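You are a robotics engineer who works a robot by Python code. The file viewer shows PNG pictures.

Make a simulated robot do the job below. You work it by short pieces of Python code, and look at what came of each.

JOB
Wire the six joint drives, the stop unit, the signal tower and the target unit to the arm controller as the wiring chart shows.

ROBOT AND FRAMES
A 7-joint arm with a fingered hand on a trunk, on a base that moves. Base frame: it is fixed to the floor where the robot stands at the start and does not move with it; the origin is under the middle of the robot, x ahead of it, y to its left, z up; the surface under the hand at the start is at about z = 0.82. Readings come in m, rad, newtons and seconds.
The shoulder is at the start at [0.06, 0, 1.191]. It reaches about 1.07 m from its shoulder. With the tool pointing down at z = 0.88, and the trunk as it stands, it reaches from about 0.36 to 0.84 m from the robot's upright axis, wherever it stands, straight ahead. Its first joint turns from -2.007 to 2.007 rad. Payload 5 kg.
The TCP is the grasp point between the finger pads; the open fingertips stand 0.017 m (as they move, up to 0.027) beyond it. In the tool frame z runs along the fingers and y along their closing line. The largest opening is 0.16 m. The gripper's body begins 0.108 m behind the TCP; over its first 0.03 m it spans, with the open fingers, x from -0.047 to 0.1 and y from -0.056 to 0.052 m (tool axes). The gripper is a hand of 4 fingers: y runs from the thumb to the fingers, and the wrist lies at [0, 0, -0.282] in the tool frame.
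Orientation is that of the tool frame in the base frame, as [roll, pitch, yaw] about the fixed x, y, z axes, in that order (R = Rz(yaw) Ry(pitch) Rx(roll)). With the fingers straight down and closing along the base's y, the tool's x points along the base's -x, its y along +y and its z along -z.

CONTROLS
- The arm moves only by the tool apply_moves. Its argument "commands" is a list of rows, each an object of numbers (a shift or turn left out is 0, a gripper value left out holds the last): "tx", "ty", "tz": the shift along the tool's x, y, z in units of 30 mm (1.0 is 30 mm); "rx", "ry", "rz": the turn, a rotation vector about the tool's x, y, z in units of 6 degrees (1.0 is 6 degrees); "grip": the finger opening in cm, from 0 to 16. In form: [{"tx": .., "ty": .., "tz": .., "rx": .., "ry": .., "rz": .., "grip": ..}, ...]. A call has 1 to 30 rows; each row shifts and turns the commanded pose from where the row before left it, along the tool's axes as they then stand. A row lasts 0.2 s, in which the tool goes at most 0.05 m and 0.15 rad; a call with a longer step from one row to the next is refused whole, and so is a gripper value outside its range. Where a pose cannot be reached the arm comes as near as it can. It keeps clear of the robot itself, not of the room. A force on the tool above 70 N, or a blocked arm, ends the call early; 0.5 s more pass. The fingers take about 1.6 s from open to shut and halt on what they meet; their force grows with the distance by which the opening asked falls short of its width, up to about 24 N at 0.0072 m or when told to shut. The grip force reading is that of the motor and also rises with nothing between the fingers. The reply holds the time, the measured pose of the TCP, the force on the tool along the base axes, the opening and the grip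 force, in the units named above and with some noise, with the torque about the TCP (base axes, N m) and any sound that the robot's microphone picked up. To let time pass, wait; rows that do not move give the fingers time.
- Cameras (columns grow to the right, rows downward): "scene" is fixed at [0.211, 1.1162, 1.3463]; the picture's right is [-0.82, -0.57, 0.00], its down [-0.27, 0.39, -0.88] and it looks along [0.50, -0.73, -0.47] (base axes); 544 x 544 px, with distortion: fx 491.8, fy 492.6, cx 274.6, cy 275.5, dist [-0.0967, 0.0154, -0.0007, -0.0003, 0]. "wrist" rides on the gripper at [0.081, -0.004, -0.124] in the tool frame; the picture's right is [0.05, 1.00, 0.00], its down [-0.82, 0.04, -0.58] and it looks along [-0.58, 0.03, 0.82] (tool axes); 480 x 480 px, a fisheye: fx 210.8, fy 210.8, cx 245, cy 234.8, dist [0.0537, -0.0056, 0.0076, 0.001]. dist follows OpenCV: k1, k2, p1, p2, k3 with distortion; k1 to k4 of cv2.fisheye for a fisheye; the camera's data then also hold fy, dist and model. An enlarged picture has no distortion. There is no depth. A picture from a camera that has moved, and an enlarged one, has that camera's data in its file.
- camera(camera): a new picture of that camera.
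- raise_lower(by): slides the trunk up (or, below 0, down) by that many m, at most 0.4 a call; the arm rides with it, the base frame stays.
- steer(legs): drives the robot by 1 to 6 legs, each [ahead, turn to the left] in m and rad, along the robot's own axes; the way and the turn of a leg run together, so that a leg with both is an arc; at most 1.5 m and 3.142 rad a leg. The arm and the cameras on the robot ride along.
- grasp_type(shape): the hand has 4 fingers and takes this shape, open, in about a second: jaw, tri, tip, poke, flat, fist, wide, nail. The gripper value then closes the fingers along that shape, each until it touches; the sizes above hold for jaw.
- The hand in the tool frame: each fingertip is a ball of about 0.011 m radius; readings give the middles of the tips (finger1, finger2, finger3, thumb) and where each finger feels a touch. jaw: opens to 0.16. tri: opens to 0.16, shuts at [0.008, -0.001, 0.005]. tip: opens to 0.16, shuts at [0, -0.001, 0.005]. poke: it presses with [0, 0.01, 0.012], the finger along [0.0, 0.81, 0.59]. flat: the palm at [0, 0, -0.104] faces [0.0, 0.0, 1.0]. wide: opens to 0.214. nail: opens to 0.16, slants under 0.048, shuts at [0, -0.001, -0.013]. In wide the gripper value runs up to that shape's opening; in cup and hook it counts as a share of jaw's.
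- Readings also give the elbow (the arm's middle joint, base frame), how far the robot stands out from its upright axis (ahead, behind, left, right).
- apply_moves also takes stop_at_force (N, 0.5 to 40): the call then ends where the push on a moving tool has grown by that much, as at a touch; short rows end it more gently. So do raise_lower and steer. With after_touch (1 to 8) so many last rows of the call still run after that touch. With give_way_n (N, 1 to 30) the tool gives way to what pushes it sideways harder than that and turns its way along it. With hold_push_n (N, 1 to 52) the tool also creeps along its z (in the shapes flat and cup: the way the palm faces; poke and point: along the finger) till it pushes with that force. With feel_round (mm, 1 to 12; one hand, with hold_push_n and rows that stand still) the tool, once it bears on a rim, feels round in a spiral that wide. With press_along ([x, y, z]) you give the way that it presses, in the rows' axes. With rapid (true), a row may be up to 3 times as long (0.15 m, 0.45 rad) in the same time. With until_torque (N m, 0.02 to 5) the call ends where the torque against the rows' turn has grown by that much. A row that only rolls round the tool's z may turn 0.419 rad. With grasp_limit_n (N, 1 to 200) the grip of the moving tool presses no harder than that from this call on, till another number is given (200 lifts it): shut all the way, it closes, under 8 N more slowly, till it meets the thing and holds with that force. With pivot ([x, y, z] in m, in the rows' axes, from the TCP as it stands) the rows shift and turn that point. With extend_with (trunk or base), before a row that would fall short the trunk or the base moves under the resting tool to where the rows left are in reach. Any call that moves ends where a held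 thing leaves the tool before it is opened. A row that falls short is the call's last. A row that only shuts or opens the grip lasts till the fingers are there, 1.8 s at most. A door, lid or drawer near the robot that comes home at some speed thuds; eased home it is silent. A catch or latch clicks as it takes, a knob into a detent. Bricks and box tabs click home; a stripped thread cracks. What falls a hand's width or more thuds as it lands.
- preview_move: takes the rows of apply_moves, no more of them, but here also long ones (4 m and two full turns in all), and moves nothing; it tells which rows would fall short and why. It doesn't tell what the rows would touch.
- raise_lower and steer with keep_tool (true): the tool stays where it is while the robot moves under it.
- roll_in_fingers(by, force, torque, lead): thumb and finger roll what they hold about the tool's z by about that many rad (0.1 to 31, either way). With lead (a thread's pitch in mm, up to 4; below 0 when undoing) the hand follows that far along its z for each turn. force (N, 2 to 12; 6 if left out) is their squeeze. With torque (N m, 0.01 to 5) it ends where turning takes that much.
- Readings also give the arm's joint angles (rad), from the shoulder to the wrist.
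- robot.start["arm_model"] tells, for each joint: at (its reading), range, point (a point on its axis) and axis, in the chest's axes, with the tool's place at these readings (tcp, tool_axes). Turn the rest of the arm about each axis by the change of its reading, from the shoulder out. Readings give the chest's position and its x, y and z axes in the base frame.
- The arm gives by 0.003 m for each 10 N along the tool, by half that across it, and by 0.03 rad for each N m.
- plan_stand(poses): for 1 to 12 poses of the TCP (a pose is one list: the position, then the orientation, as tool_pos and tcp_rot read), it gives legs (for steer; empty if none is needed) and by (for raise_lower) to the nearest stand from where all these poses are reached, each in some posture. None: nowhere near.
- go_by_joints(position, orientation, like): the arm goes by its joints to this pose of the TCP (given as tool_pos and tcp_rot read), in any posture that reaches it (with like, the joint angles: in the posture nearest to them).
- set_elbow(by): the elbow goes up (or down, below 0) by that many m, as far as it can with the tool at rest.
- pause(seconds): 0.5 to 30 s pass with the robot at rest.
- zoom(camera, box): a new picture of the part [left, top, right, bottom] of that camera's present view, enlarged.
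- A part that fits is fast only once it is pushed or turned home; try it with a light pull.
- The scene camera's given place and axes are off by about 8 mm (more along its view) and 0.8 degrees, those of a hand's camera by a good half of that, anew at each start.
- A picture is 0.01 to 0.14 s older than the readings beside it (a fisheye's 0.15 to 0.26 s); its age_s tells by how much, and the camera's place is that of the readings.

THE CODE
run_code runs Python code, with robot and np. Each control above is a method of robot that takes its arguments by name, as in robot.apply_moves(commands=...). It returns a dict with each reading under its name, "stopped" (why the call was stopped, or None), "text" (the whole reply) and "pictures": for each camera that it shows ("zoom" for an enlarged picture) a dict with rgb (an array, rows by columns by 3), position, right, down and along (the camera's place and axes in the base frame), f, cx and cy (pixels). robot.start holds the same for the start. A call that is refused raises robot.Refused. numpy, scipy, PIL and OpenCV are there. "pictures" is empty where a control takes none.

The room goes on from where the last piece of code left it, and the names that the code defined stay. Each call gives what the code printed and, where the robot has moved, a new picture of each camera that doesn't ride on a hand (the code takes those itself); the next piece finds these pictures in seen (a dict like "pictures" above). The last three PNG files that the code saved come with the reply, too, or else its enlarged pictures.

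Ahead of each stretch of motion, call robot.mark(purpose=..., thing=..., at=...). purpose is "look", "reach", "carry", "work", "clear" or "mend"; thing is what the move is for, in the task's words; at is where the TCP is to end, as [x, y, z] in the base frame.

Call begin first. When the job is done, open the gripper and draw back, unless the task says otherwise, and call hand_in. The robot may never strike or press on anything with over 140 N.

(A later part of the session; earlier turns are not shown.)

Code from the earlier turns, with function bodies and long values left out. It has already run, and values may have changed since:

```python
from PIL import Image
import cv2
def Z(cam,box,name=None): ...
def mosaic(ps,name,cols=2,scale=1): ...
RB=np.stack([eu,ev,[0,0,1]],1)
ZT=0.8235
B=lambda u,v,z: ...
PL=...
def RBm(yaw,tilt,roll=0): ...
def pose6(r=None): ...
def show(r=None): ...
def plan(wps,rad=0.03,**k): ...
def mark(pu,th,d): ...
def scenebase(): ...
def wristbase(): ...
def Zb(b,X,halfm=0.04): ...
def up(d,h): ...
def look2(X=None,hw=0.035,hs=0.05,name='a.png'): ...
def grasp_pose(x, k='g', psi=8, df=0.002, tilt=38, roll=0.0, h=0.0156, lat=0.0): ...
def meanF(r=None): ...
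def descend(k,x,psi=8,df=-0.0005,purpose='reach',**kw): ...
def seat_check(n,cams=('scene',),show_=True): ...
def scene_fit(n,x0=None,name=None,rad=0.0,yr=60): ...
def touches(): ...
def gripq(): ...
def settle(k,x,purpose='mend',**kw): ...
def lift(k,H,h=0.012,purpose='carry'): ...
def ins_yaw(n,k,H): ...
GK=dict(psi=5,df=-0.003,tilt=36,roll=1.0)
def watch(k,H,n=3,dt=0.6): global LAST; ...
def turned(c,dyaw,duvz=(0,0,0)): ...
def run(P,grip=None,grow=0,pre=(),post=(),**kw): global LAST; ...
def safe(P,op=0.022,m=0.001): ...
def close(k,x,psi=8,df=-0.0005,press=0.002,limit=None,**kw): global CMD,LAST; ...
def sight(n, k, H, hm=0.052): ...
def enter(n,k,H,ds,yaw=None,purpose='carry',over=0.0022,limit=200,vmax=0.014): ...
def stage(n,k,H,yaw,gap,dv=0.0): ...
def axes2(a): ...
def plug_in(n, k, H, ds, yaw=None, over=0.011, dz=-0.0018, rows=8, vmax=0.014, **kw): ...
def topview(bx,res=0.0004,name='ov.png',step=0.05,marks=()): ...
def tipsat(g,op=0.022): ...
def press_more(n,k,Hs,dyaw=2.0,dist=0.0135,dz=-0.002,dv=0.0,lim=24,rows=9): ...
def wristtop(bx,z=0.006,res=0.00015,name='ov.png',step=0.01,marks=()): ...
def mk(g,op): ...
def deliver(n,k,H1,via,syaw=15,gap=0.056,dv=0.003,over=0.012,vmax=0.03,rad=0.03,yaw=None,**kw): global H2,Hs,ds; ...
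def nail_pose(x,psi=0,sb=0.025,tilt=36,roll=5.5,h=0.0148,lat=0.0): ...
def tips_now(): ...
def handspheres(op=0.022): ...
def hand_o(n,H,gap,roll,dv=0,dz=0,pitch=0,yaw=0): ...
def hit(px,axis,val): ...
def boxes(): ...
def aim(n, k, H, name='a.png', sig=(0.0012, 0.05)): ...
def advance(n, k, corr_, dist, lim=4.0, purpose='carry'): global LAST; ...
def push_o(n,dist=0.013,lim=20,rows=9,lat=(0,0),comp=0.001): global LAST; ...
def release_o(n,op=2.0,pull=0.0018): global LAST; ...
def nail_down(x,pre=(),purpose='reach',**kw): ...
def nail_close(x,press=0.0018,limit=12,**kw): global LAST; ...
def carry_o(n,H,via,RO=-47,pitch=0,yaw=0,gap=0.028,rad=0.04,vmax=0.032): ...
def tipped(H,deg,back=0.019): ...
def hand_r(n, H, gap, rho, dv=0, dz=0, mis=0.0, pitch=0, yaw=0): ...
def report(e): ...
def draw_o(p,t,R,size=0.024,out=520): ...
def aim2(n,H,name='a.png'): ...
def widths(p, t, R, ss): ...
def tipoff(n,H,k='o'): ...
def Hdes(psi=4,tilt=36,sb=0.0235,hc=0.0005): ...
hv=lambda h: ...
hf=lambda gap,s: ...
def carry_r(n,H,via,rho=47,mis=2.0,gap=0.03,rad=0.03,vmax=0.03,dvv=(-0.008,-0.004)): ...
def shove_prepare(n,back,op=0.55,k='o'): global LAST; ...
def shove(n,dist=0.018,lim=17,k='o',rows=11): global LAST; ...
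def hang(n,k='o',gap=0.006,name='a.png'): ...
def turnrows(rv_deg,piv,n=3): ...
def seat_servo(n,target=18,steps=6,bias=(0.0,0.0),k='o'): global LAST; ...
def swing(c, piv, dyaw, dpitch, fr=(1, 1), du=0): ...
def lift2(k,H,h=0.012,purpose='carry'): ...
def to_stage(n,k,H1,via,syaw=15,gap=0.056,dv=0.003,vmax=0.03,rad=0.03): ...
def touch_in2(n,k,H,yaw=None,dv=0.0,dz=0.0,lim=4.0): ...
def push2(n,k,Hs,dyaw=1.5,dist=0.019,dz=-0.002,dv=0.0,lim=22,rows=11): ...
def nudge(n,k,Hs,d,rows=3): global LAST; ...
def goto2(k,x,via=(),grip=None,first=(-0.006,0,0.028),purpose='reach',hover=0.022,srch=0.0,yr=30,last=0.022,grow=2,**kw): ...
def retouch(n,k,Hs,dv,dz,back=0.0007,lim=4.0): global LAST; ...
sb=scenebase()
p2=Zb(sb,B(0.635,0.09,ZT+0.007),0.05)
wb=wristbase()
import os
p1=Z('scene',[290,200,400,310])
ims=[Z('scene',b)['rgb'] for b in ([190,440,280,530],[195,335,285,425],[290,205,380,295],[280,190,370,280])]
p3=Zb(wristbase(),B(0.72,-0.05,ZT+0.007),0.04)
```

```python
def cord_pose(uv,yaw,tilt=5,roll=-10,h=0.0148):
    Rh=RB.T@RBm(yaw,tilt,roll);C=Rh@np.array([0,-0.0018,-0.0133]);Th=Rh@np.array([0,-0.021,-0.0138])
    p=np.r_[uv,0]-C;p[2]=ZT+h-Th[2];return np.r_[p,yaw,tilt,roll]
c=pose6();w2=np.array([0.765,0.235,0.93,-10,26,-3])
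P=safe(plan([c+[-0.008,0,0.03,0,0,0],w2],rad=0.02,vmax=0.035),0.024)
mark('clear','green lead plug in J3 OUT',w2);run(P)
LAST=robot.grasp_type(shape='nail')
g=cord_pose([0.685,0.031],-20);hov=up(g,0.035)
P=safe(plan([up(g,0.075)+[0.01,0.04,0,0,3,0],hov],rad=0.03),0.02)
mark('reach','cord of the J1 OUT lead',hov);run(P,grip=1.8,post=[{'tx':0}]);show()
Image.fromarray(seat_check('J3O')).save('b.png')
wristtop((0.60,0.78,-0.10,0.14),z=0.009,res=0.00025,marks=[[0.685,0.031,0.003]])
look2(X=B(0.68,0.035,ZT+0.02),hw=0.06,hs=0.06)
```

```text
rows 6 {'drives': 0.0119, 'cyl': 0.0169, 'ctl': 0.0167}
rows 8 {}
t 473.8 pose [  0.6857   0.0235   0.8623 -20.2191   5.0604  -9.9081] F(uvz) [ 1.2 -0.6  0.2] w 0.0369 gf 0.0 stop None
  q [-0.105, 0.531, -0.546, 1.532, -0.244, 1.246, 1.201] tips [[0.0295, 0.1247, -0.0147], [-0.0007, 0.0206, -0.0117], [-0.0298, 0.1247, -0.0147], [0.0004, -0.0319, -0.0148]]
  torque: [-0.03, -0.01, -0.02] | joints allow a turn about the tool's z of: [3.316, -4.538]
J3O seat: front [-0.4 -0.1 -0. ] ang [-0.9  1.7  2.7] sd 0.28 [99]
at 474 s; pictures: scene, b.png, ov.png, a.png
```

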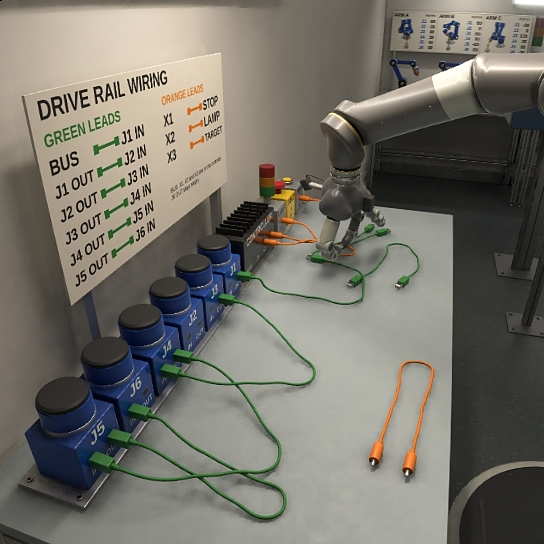

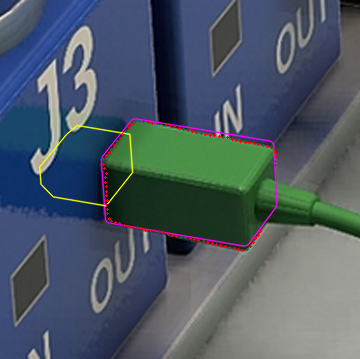

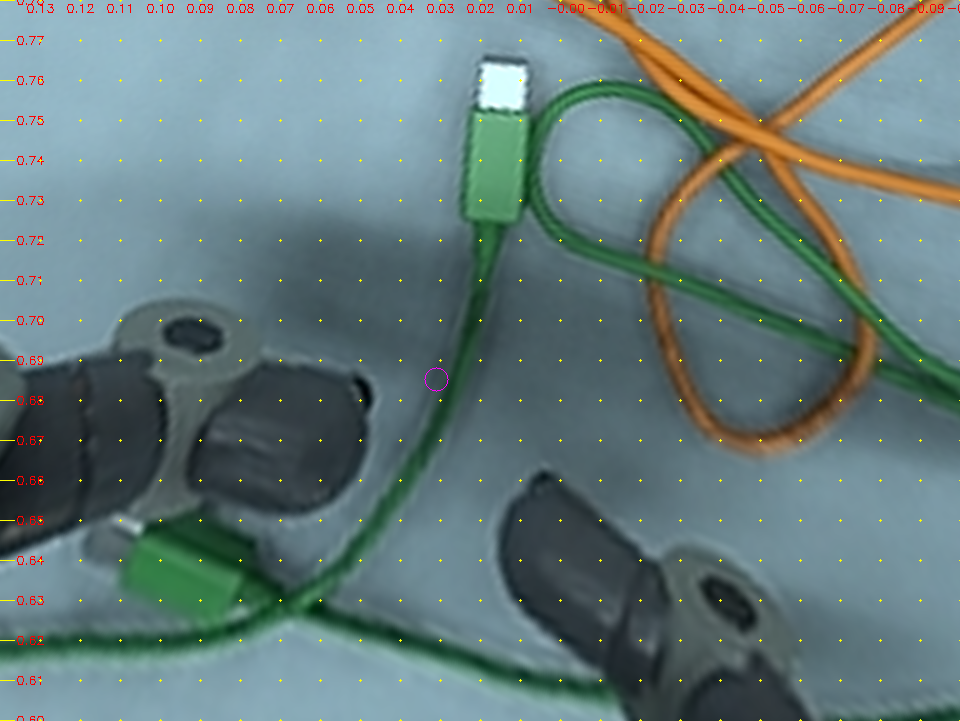

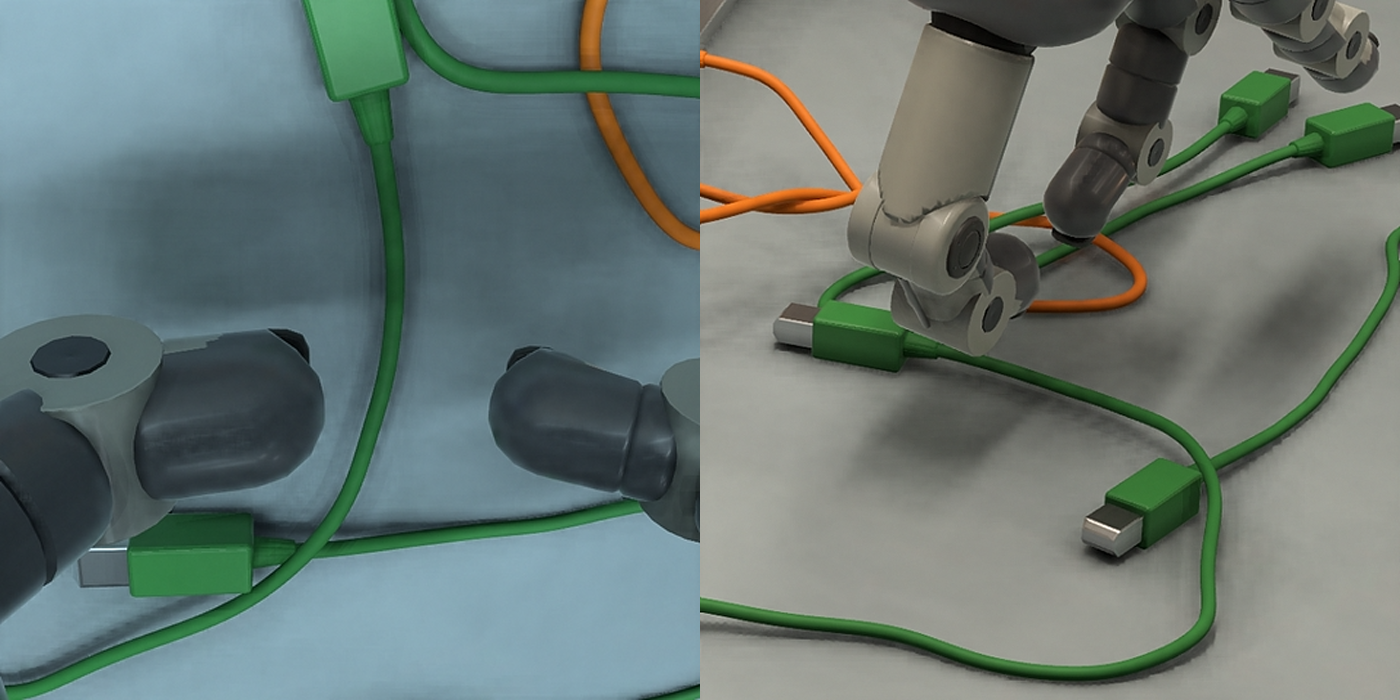

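```python
def cord_grab(uv,yaw,thing,limit=8,**kw):
    global LAST
    g=cord_pose(uv,yaw,**kw);P=np.r_[plan([up(g,0.005)],vmax=0.008,ease=1),[up(g,h) for h in np.arange(0.0035,-0.0041,-0.0012)]]
    mark('reach',thing,g);run(P,stop_at_force=3.0);print('dz %.1f'%((pose6()[2]-g[2])*1e3),touches(),tips_now())
    LAST=robot.apply_moves(commands=[{'grip':0}],grasp_limit_n=limit);show()
    look2(X=B(uv[0],uv[1],ZT+0.012),hw=0.04,hs=0.05)
cord_grab([0.686,0.026],-17,'cord of the J1 OUT lead')
```

```text
dz -2.7 [None, None, None, [-0.001, -0.024, -0.0022]] [[ 0.6772 -0.0987  0.0398]
 [ 0.6785  0.0059  0.0171]
 [ 0.6198 -0.0834  0.0361]
 [ 0.6908  0.0457  0.0121]]
t 479.4 pose [  0.685    0.023    0.8216 -17.1405   5.0067 -10.1944] F(uvz) [0.4 0.8 0.5] w 0.0 gf 8.1 stop None
  q [-0.087, 0.564, -0.52, 1.587, -0.195, 1.133, 1.187] tips [[0.0299, 0.1213, -0.0107], [-0.0002, 0.0082, -0.0096], [-0.0302, 0.1236, -0.014], [0.0008, -0.0113, -0.0124]]
  mean force: [-0.04, 0.13, 0.71] | torque: [0.04, 0.0, 0.03] | touch: [-, -, -, [-0.0017, -0.013, -0.0011]] | joints allow a turn about the tool's z of: [3.491, -4.538]
at 479 s; pictures: scene, a.png
```

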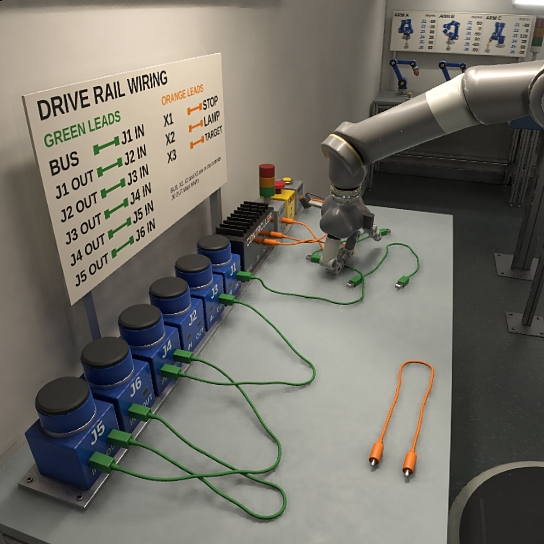

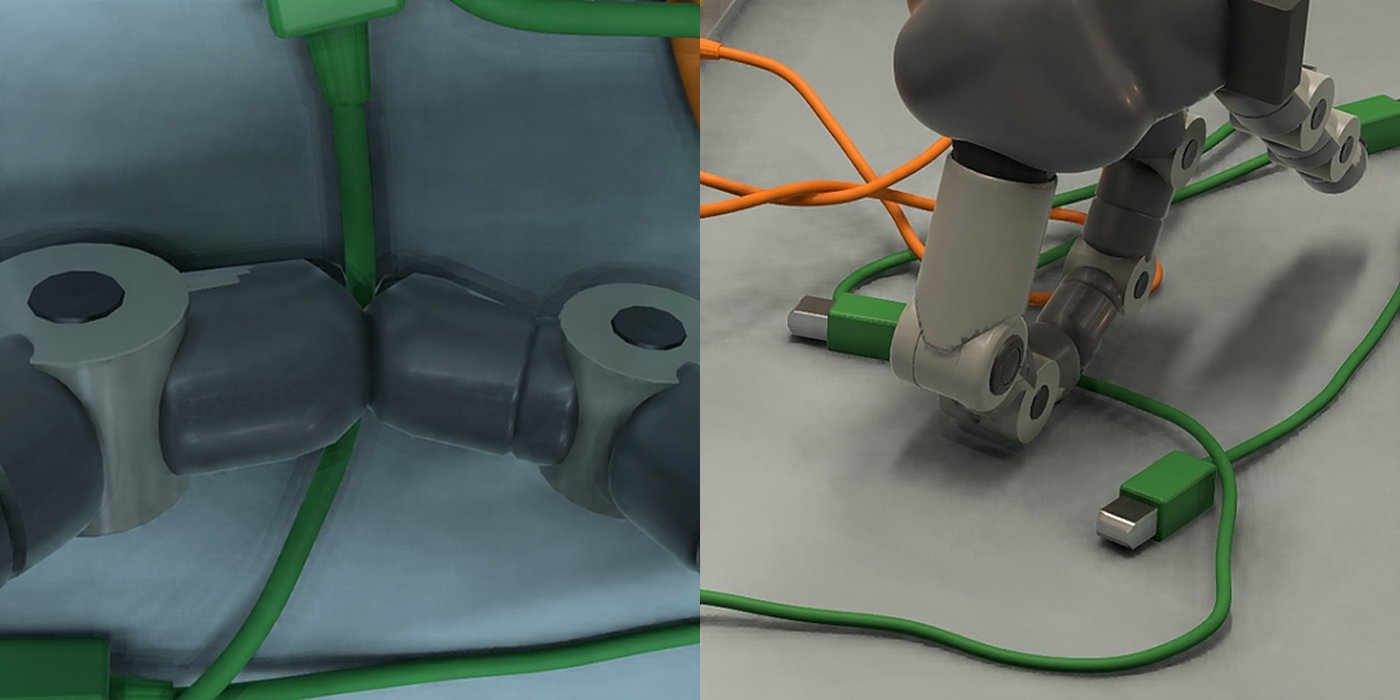

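```python
c=pose6();e=c+[0.001,0.004,0.012,0,0,0];mark('carry','cord of the J1 OUT lead',e);run(np.array([c+(e-c)*s for s in(0.25,0.6,1)]),post=[{'tx':0}]);show()
look2(X=B(0.675,0.04,ZT+0.012),hw=0.05,hs=0.05)
```

```text
t 480.7 pose [  0.6846   0.0268   0.8332 -17.0832   5.0067 -10.1944] F(uvz) [0.5 0.4 0.1] w 0.0 gf 7.3 stop None
  q [-0.099, 0.548, -0.525, 1.581, -0.211, 1.159, 1.187] tips [[0.0297, 0.0964, 0.0041], [-0.0002, 0.0082, -0.0096], [-0.0303, 0.0984, 0.0034], [0.0002, -0.0112, -0.0122]]
  torque: [-0.02, 0.0, -0.01] | joints allow a turn about the tool's z of: [3.491, -4.538]
at 481 s; pictures: scene, a.png
```

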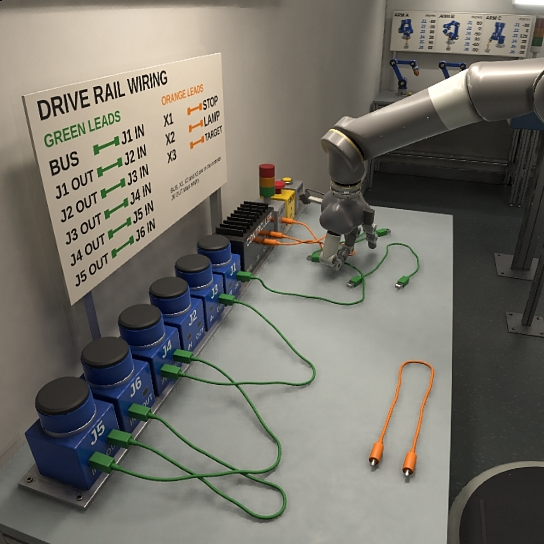

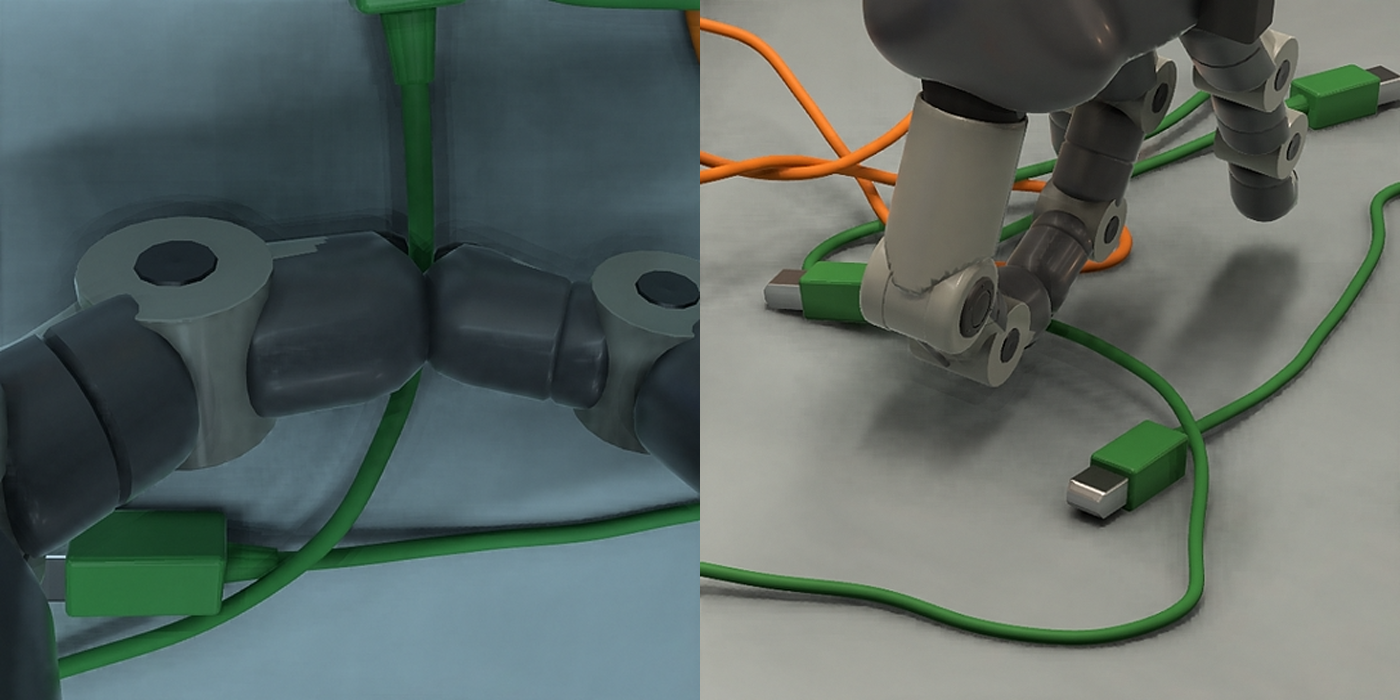

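```python
c=pose6();e=np.array([0.700,0.135,0.858,-55,5,-10])
P=safe(plan([c+[0.003,0.006,0.024,-3,0,0],np.array([0.698,0.085,0.86,-38,5,-10]),e],rad=0.02,vmax=0.015,wmax=0.07),0.0)
mark('carry','cord of the J1 OUT lead',e);run(P,post=[{'tx':0}]);show()
look2(X=B(0.70,0.10,ZT+0.012),hw=0.12,hs=0.05)
topview((0.48,0.87,-0.25,0.35),res=0.00055,name='ov.png')
```

```text
rows 13 {'table': 0.0163}
t 483.7 pose [  0.7015   0.1347   0.8583 -54.8096   4.7756 -10.312 ] F(uvz) [ 0.5 -1.  -0.5] w 0.0 gf 7.9 stop None
  q [-0.325, 0.651, -0.661, 1.398, -0.237, 1.511, 1.813] tips [[0.0308, 0.0945, 0.0045], [-0.0002, 0.0082, -0.0096], [-0.0296, 0.0955, 0.0046], [0.0002, -0.0112, -0.0122]]
  torque: [0.0, 0.03, -0.03] | joints allow a turn about the tool's z of: [2.618, -5.236]
at 484 s; pictures: scene, a.png, ov.png
```

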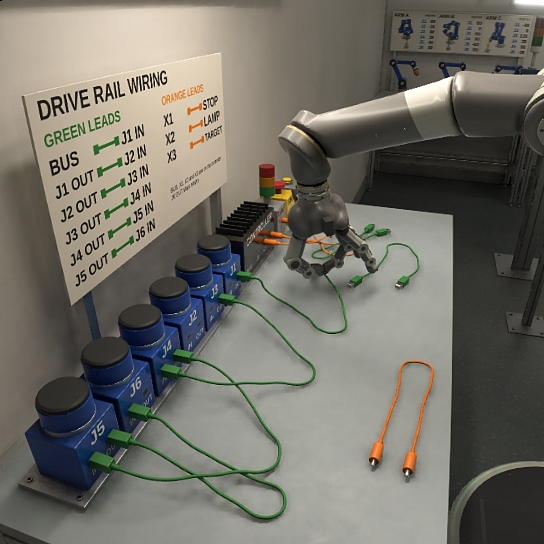

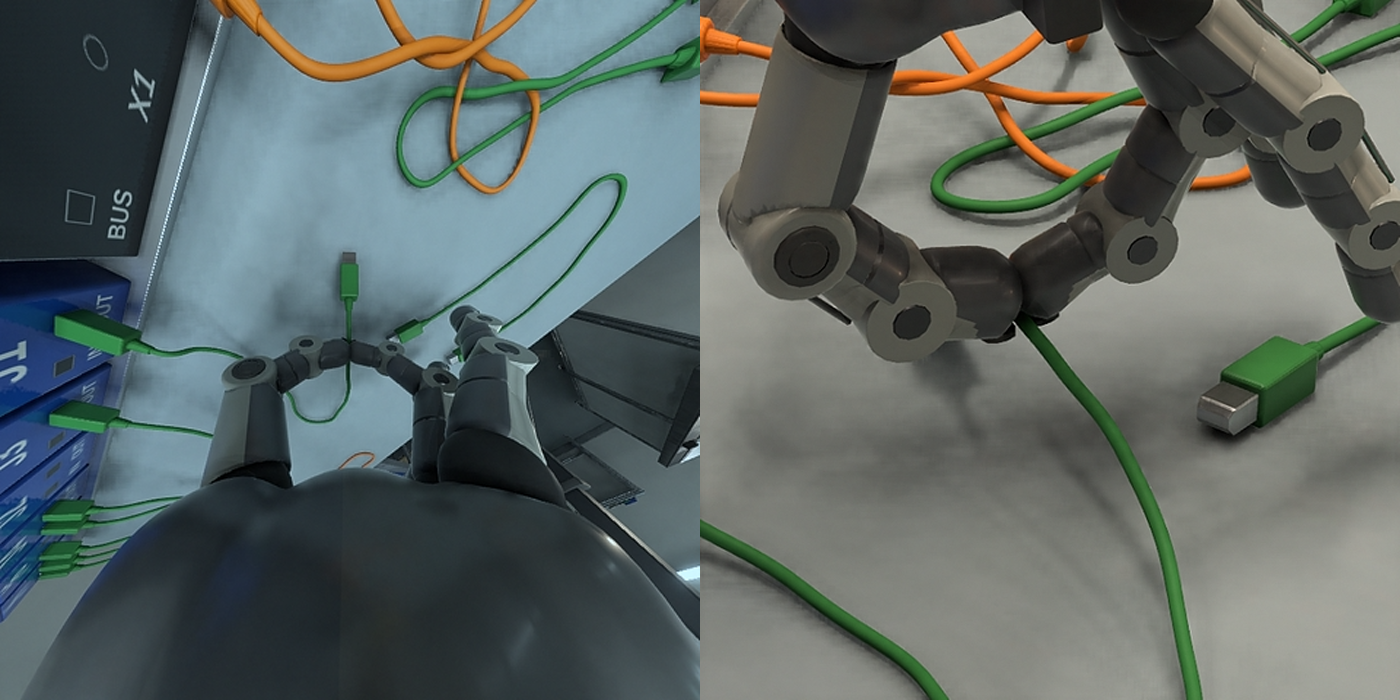

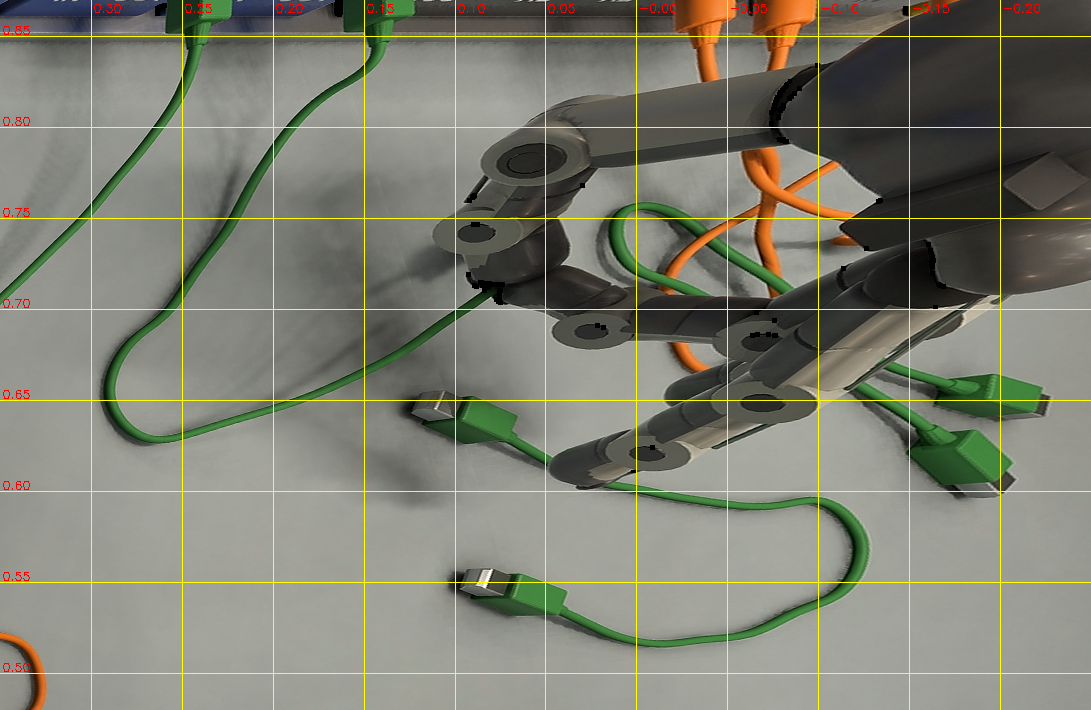

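```python
c=pose6();e=np.array([0.702,0.162,0.8295,-58,5,-14])
P=safe(plan([e],vmax=0.01,wmax=0.07),0.0)
mark('carry','cord of the J1 OUT lead',e);run(P,post=[{'grip':1.6}]);show()
w2=np.array([0.66,0.135,0.90,-25,15,-6])
P=safe(plan([e+[0,0,0.03,0,0,0],w2],rad=0.02,vmax=0.035),0.016)
mark('clear','cord of the J1 OUT lead',w2);run(P)
LAST=robot.grasp_type(shape='tip');show()
topview((0.48,0.87,-0.25,0.35),res=0.00055,name='ov.png')
Image.fromarray(wristbase()['rgb']).resize((900,900)).save('a.png')
```

```text
rows 6 {'table': 0.0072}
t 485.9 pose [  0.7007   0.1615   0.8285 -58.0257   5.2536 -13.9005] F(uvz) [ 0.2 -0.4 -1. ] w 0.0151 gf 0.1 stop None
  q [-0.374, 0.728, -0.665, 1.374, -0.248, 1.543, 1.911] tips [[0.03, 0.1237, -0.0136], [-0.0004, 0.0186, -0.0122], [-0.0293, 0.1243, -0.0149], [-0.0001, -0.0199, -0.0152]]
  torque: [0.02, 0.02, 0.01] | joints allow a turn about the tool's z of: [2.443, -5.411]
rows 8 {'table': 0.0152}
t 488.9 pose [  0.6624   0.1363   0.901  -25.0135  14.9236  -6.0136] F(uvz) [-0.1  0.1 -0.1] w 0.1593 gf 0.1 stop None
  q [-0.452, 0.283, -0.648, 1.798, -0.291, 1.049, 1.604] tips [[0.0305, 0.1229, -0.0153], [0.0002, 0.0882, 0.0066], [-0.0293, 0.1243, -0.0149], [0.0001, -0.0885, 0.0067]]
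  torque: [0.02, 0.02, 0.0]
at 489 s; pictures: scene, ov.png, a.png
```

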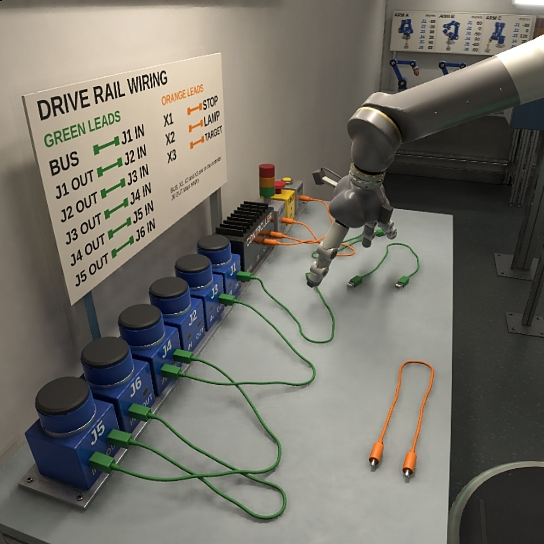

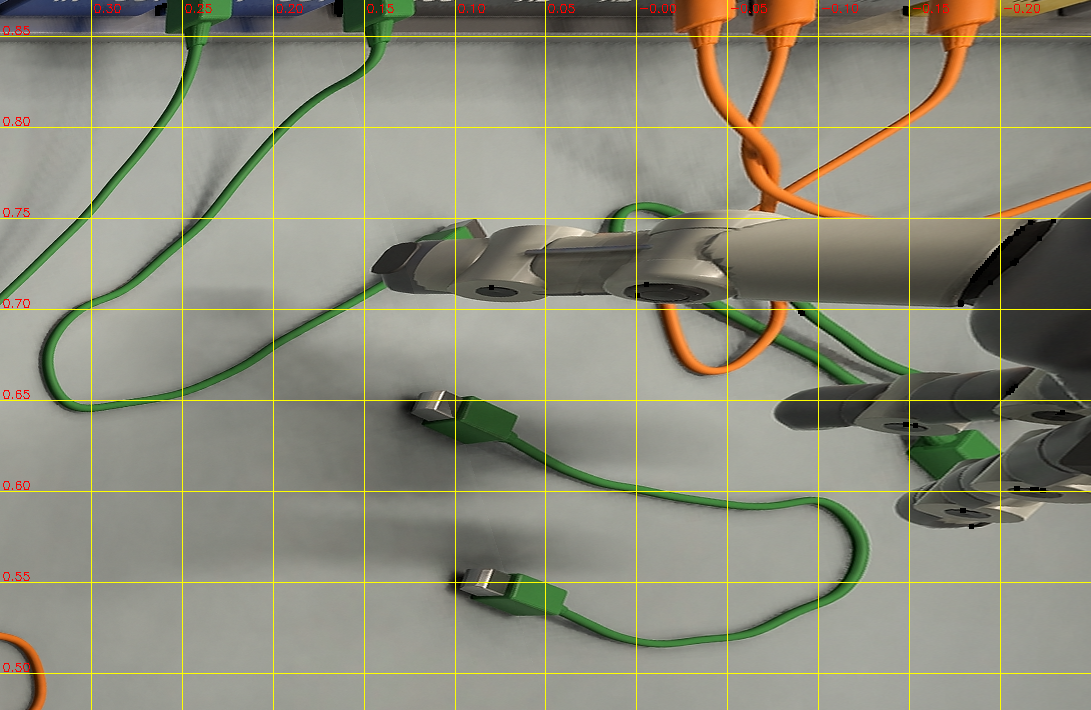

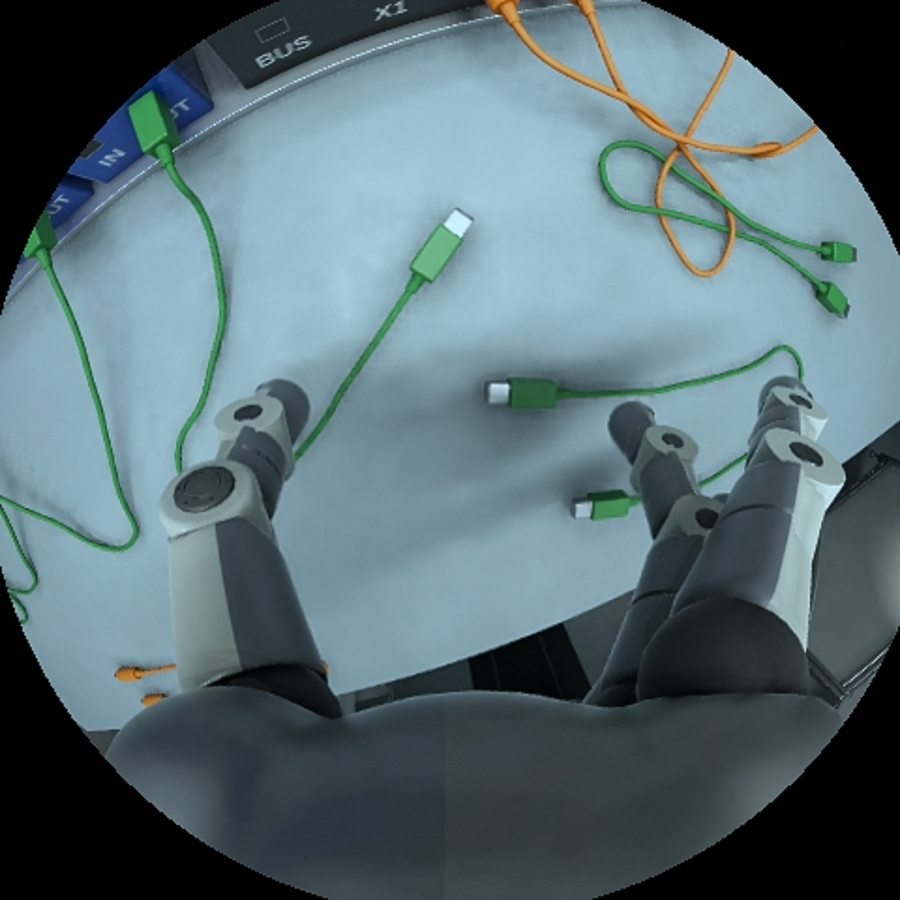

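```python
x=goto2('g',PL['G4b'],via=[],grip=2.1,first=(-0.03,-0.02,0.005),last=0.03,**GK)
g=grasp_pose(x,'g',**GK);print(g,tipsat(g,0.021));wristtop((0.50,0.68,-0.06,0.13),res=0.00025,marks=mk(g,0.021))
```

```text
rows 16 {}
t 492.8 pose [ 0.5358  0.0535  0.86   64.3752 36.2143  0.7208] F(uvz) [ 0.4  0.7 -0.4] w 0.0221 gf 0.1 stop None
  q [0.178, 0.356, -0.693, 1.965, 0.368, 1.573, -1.236] tips [[0.0301, 0.1232, -0.0144], [0.0009, 0.021, 0.0052], [-0.0302, 0.12, -0.0108], [-0.0003, -0.0246, 0.0045]]
  torque: [0.01, 0.01, 0.01] | joints allow a turn about the tool's z of: [5.411, -1.92]
plug [ 0.5478  0.0777 69.3029] rms 0.62 n 93
[ 0.5381  0.0527  0.8381 64.3029 36.      1.    ] {'f': array([0.5585, 0.0468, 0.0134]), 'th': array([0.5179, 0.0653, 0.0155]), 'nail': array([ 0.515 ,  0.07  , -0.0015]), 'i1': array([0.6564, 0.0136, 0.0455]), 'i3': array([ 0.6348, -0.0299,  0.0102]), 'i3h': array([ 0.6132, -0.0071, -0.0047])}
at 493 s; pictures: scene, ov.png
```

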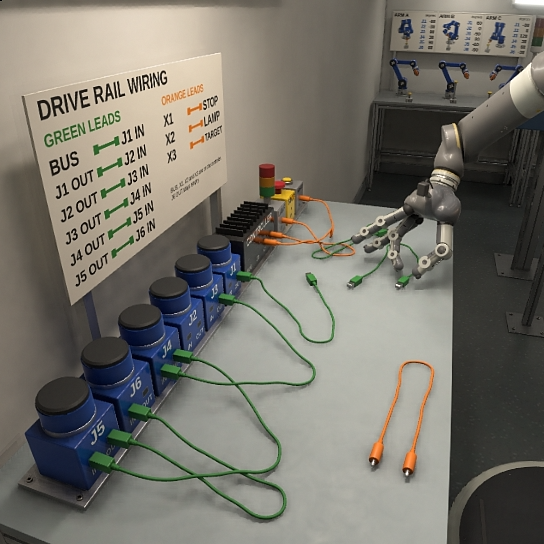

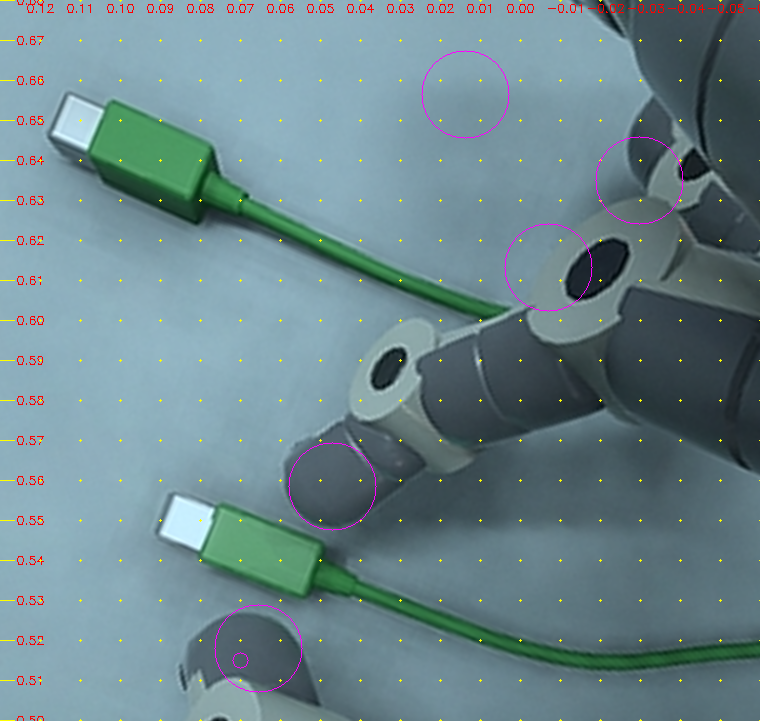

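```python
g=descend('g',x,**GK);print(tips_now())
x,H0=close('g',x,press=0.002,limit=12,**GK);q=gripq();ck=LAST['clock']
assert 0.008<LAST['gripper_width']<0.014
H1,pw=lift('g',H0);print(ck,LAST['clock'],touches())
look2(hw=0.03,hs=0.03)
d=stage('J2O','g',H1,12,0.052,dv=0.012);print(d,ins_yaw('J2O','g',H1))
```

```text
down: dz 0.7 True ['touch: [-, -, [-0.036, 0.1228, -0.0051], [-0.0081, -0.0262, 0.0187]]']
[[ 0.6598  0.0122  0.0469]
 [ 0.56    0.0463  0.0153]
 [ 0.6365 -0.0304  0.0105]
 [ 0.5198  0.0632  0.0161]]
plug [ 0.5486  0.0781 69.5121] rms 0.45 n 94
  finger [-25.7 -21.8   8.4] thumb [-24.   21.8   9.2] psi 5.1
  xy error [-0.5  1.1]
plug [ 0.548   0.0778 67.7425] rms 0.46 n 76
  finger [-24.8 -15.4   6.4] thumb [-24.   20.    8.7] psi 3.3
  w 0.0096 gf 4.5 F [-3.1  1.2  8.3]
  normals down: finger -2 thumb 80 w 0.0096 gf 4.5
  normals down: finger 2 thumb 17 w 0.0092 gf 5.6
  finger [-25.4 -15.2   7. ] thumb [-24.   17.9  10.5] psi 3.5
496.1 497.0 [None, [-0.0013, 0.0064, 0.0062], None, [-0.001, -0.009, 0.0056]]
[ 0.7792  0.3957  0.878   8.4245 35.9348  1.2338] -2.5462406505450286
at 497 s; pictures: scene, a.png
```

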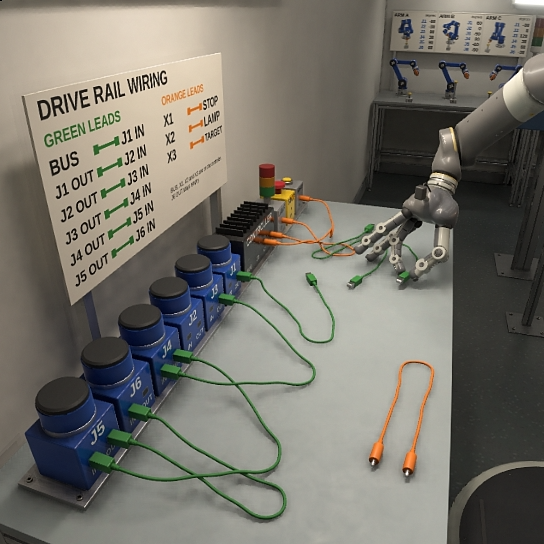

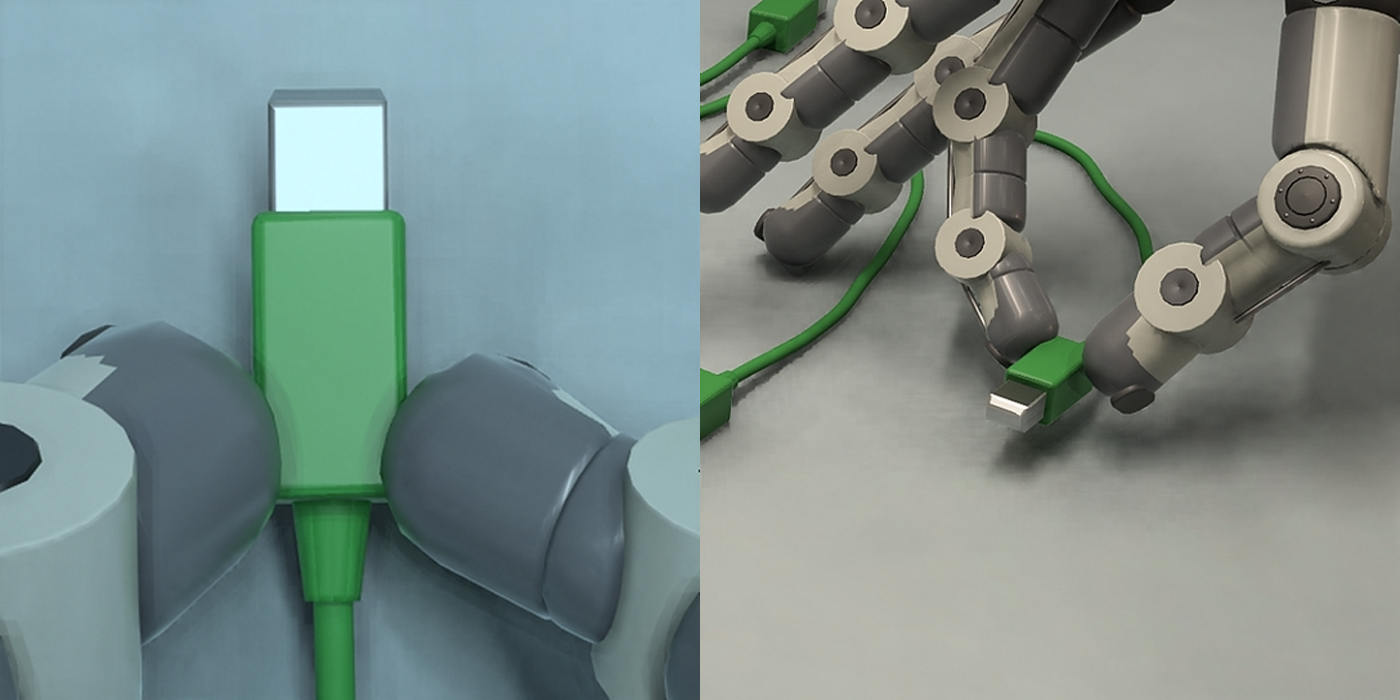

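```python
c=pose6()
H2,ds=to_stage('J2O','g',H1,[c+[0.012,0.03,0.035,0,0,0],np.array([0.63,0.22,0.892,52,36,1]),np.array([0.73,0.365,0.897,24,36,1])],syaw=12,gap=0.052,dv=0.008,vmax=0.03)
H3,tip=aim('J2O','g',H2,sig=(np.array([0.0008,0.0008,0.001]),np.array([0.02,0.12,0.02])));print(pose6(),meanF())
```

```text
stage [ 0.7792  0.3917  0.878   8.4245 35.9348  1.2338] ins yaw -2.5
rows 18 {'table': 0.002}
q 0.93 0.0008 -0.0006000000000000001 [-0.0002  0.0008  0.    ] 62 [-0.      0.0004 -0.    ] [None, [-0.0007, 0.0061, 0.0055], None, [-0.0015, -0.0086, 0.0066]] 10.9 501.3
  normals down: finger -4 thumb 21 w 0.01 gf 10.9
socket [(0.94, array([ 0.3, -0.8,  0.2])), (0.9, array([-0., -0.,  0.]))] 
 tip [-41.4  16.3  -0.1] moved [ 0.1 -0.8 -0.3] ang [11.9 -1.5  0.8] was [12.   0.2 -0. ] sd [0.1 0.1 0.1] [1.3 0.8 0.4] [60, 51]
[ 0.7782  0.3935  0.8785  8.5953 36.106   1.2311] [ 0.3939 -0.2535 -0.2   ]
at 501 s; pictures: scene, b.png, a.png
```

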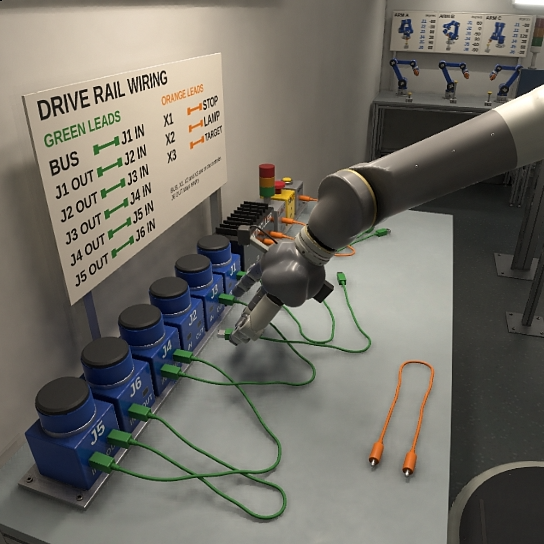

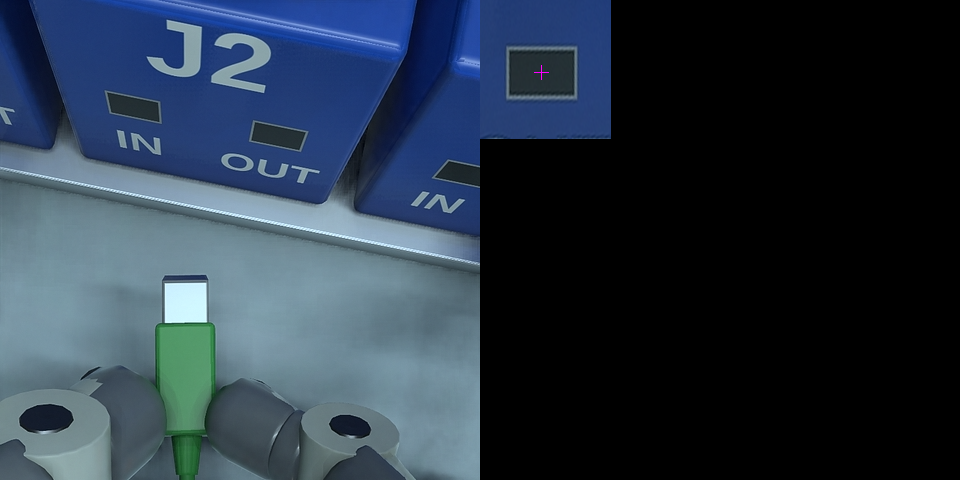

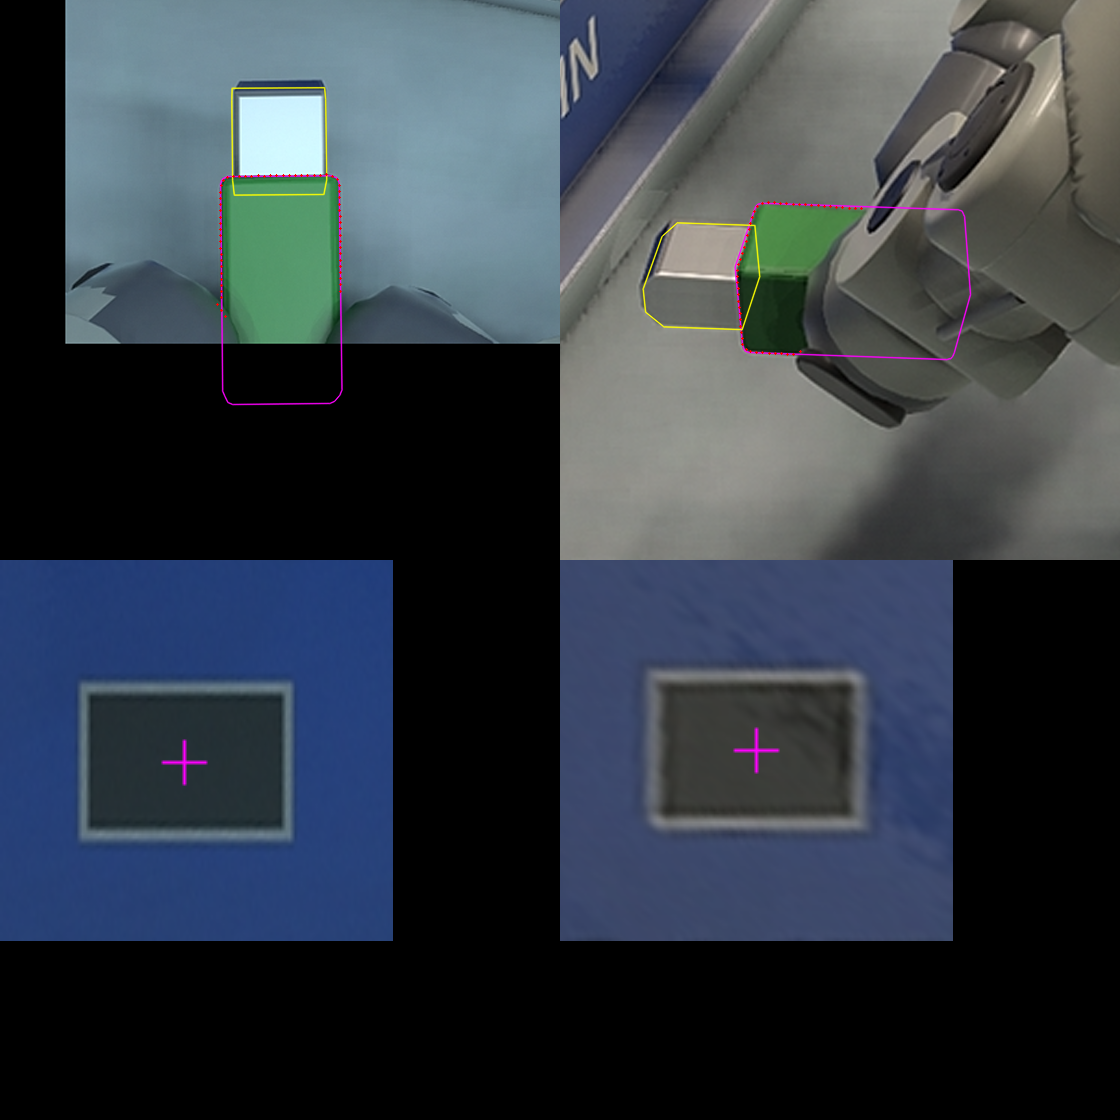

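```python
Hs=touch_in2('J2O','g',(H3[0],H2[1]),yaw=-2.3,dz=0.0011,dv=0.0002)
```

```text
11 {'drives': 0.0107, 'cyl': 0.0157} yaw -2.3
[0.8214 0.3869 0.8789] F [-1.5  0.6  0. ] gf 10.8 w 0.01 slip [0. 0. 0.] gap 9.9 ['mean force: [-1.63, 0.11, 0.0]', 'torque: [0.0, 0.0, -0.04]', 'touch: [-, [-0.0011, 0.0058, 0.0062], -, [-0.0014, -0.0093, 0.008]]', 'a touch in row 11; it went on from row 12']
  normals down: finger 8 thumb 28 w 0.01 gf 10.8
[2.5 1.3 0.6] 505.6
at 506 s; pictures: scene, b.png
```

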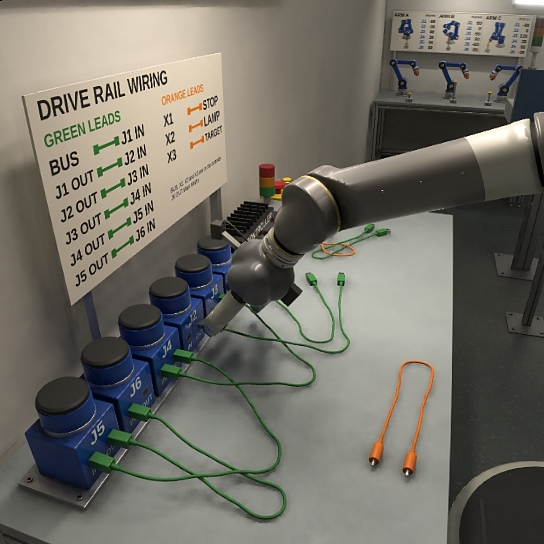

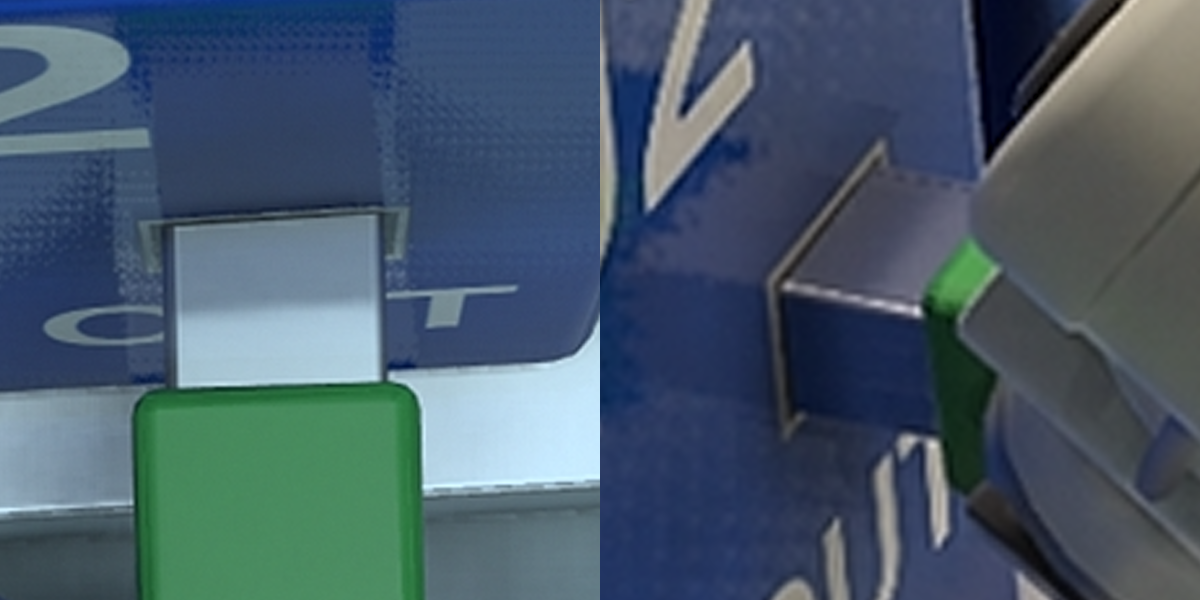

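```python
push2('J2O','g',Hs,dyaw=0.3,dv=-0.0015,dz=-0.002,dist=0.019,lim=23)
```

```text
[0.832  0.3862 0.8797] F [-20.4  -0.4   1.3] gf 24.3 w 0.0102 slip [-1.2  0.1  0. ] gap 0.6 ['mean force: [-19.43, -6.27, 1.31]', 'torque: [0.04, 0.16, -0.14]', 'touch: [[0.038, 0.0939, 0.0093], [-0.0014, 0.0065, 0.0059], -, [-0.0007, -0.009, 0.0056]]', 'heard: snap']
  normals down: finger 8 thumb 18 w 0.0102 gf 24.3
at 508 s; pictures: scene, b.png
```

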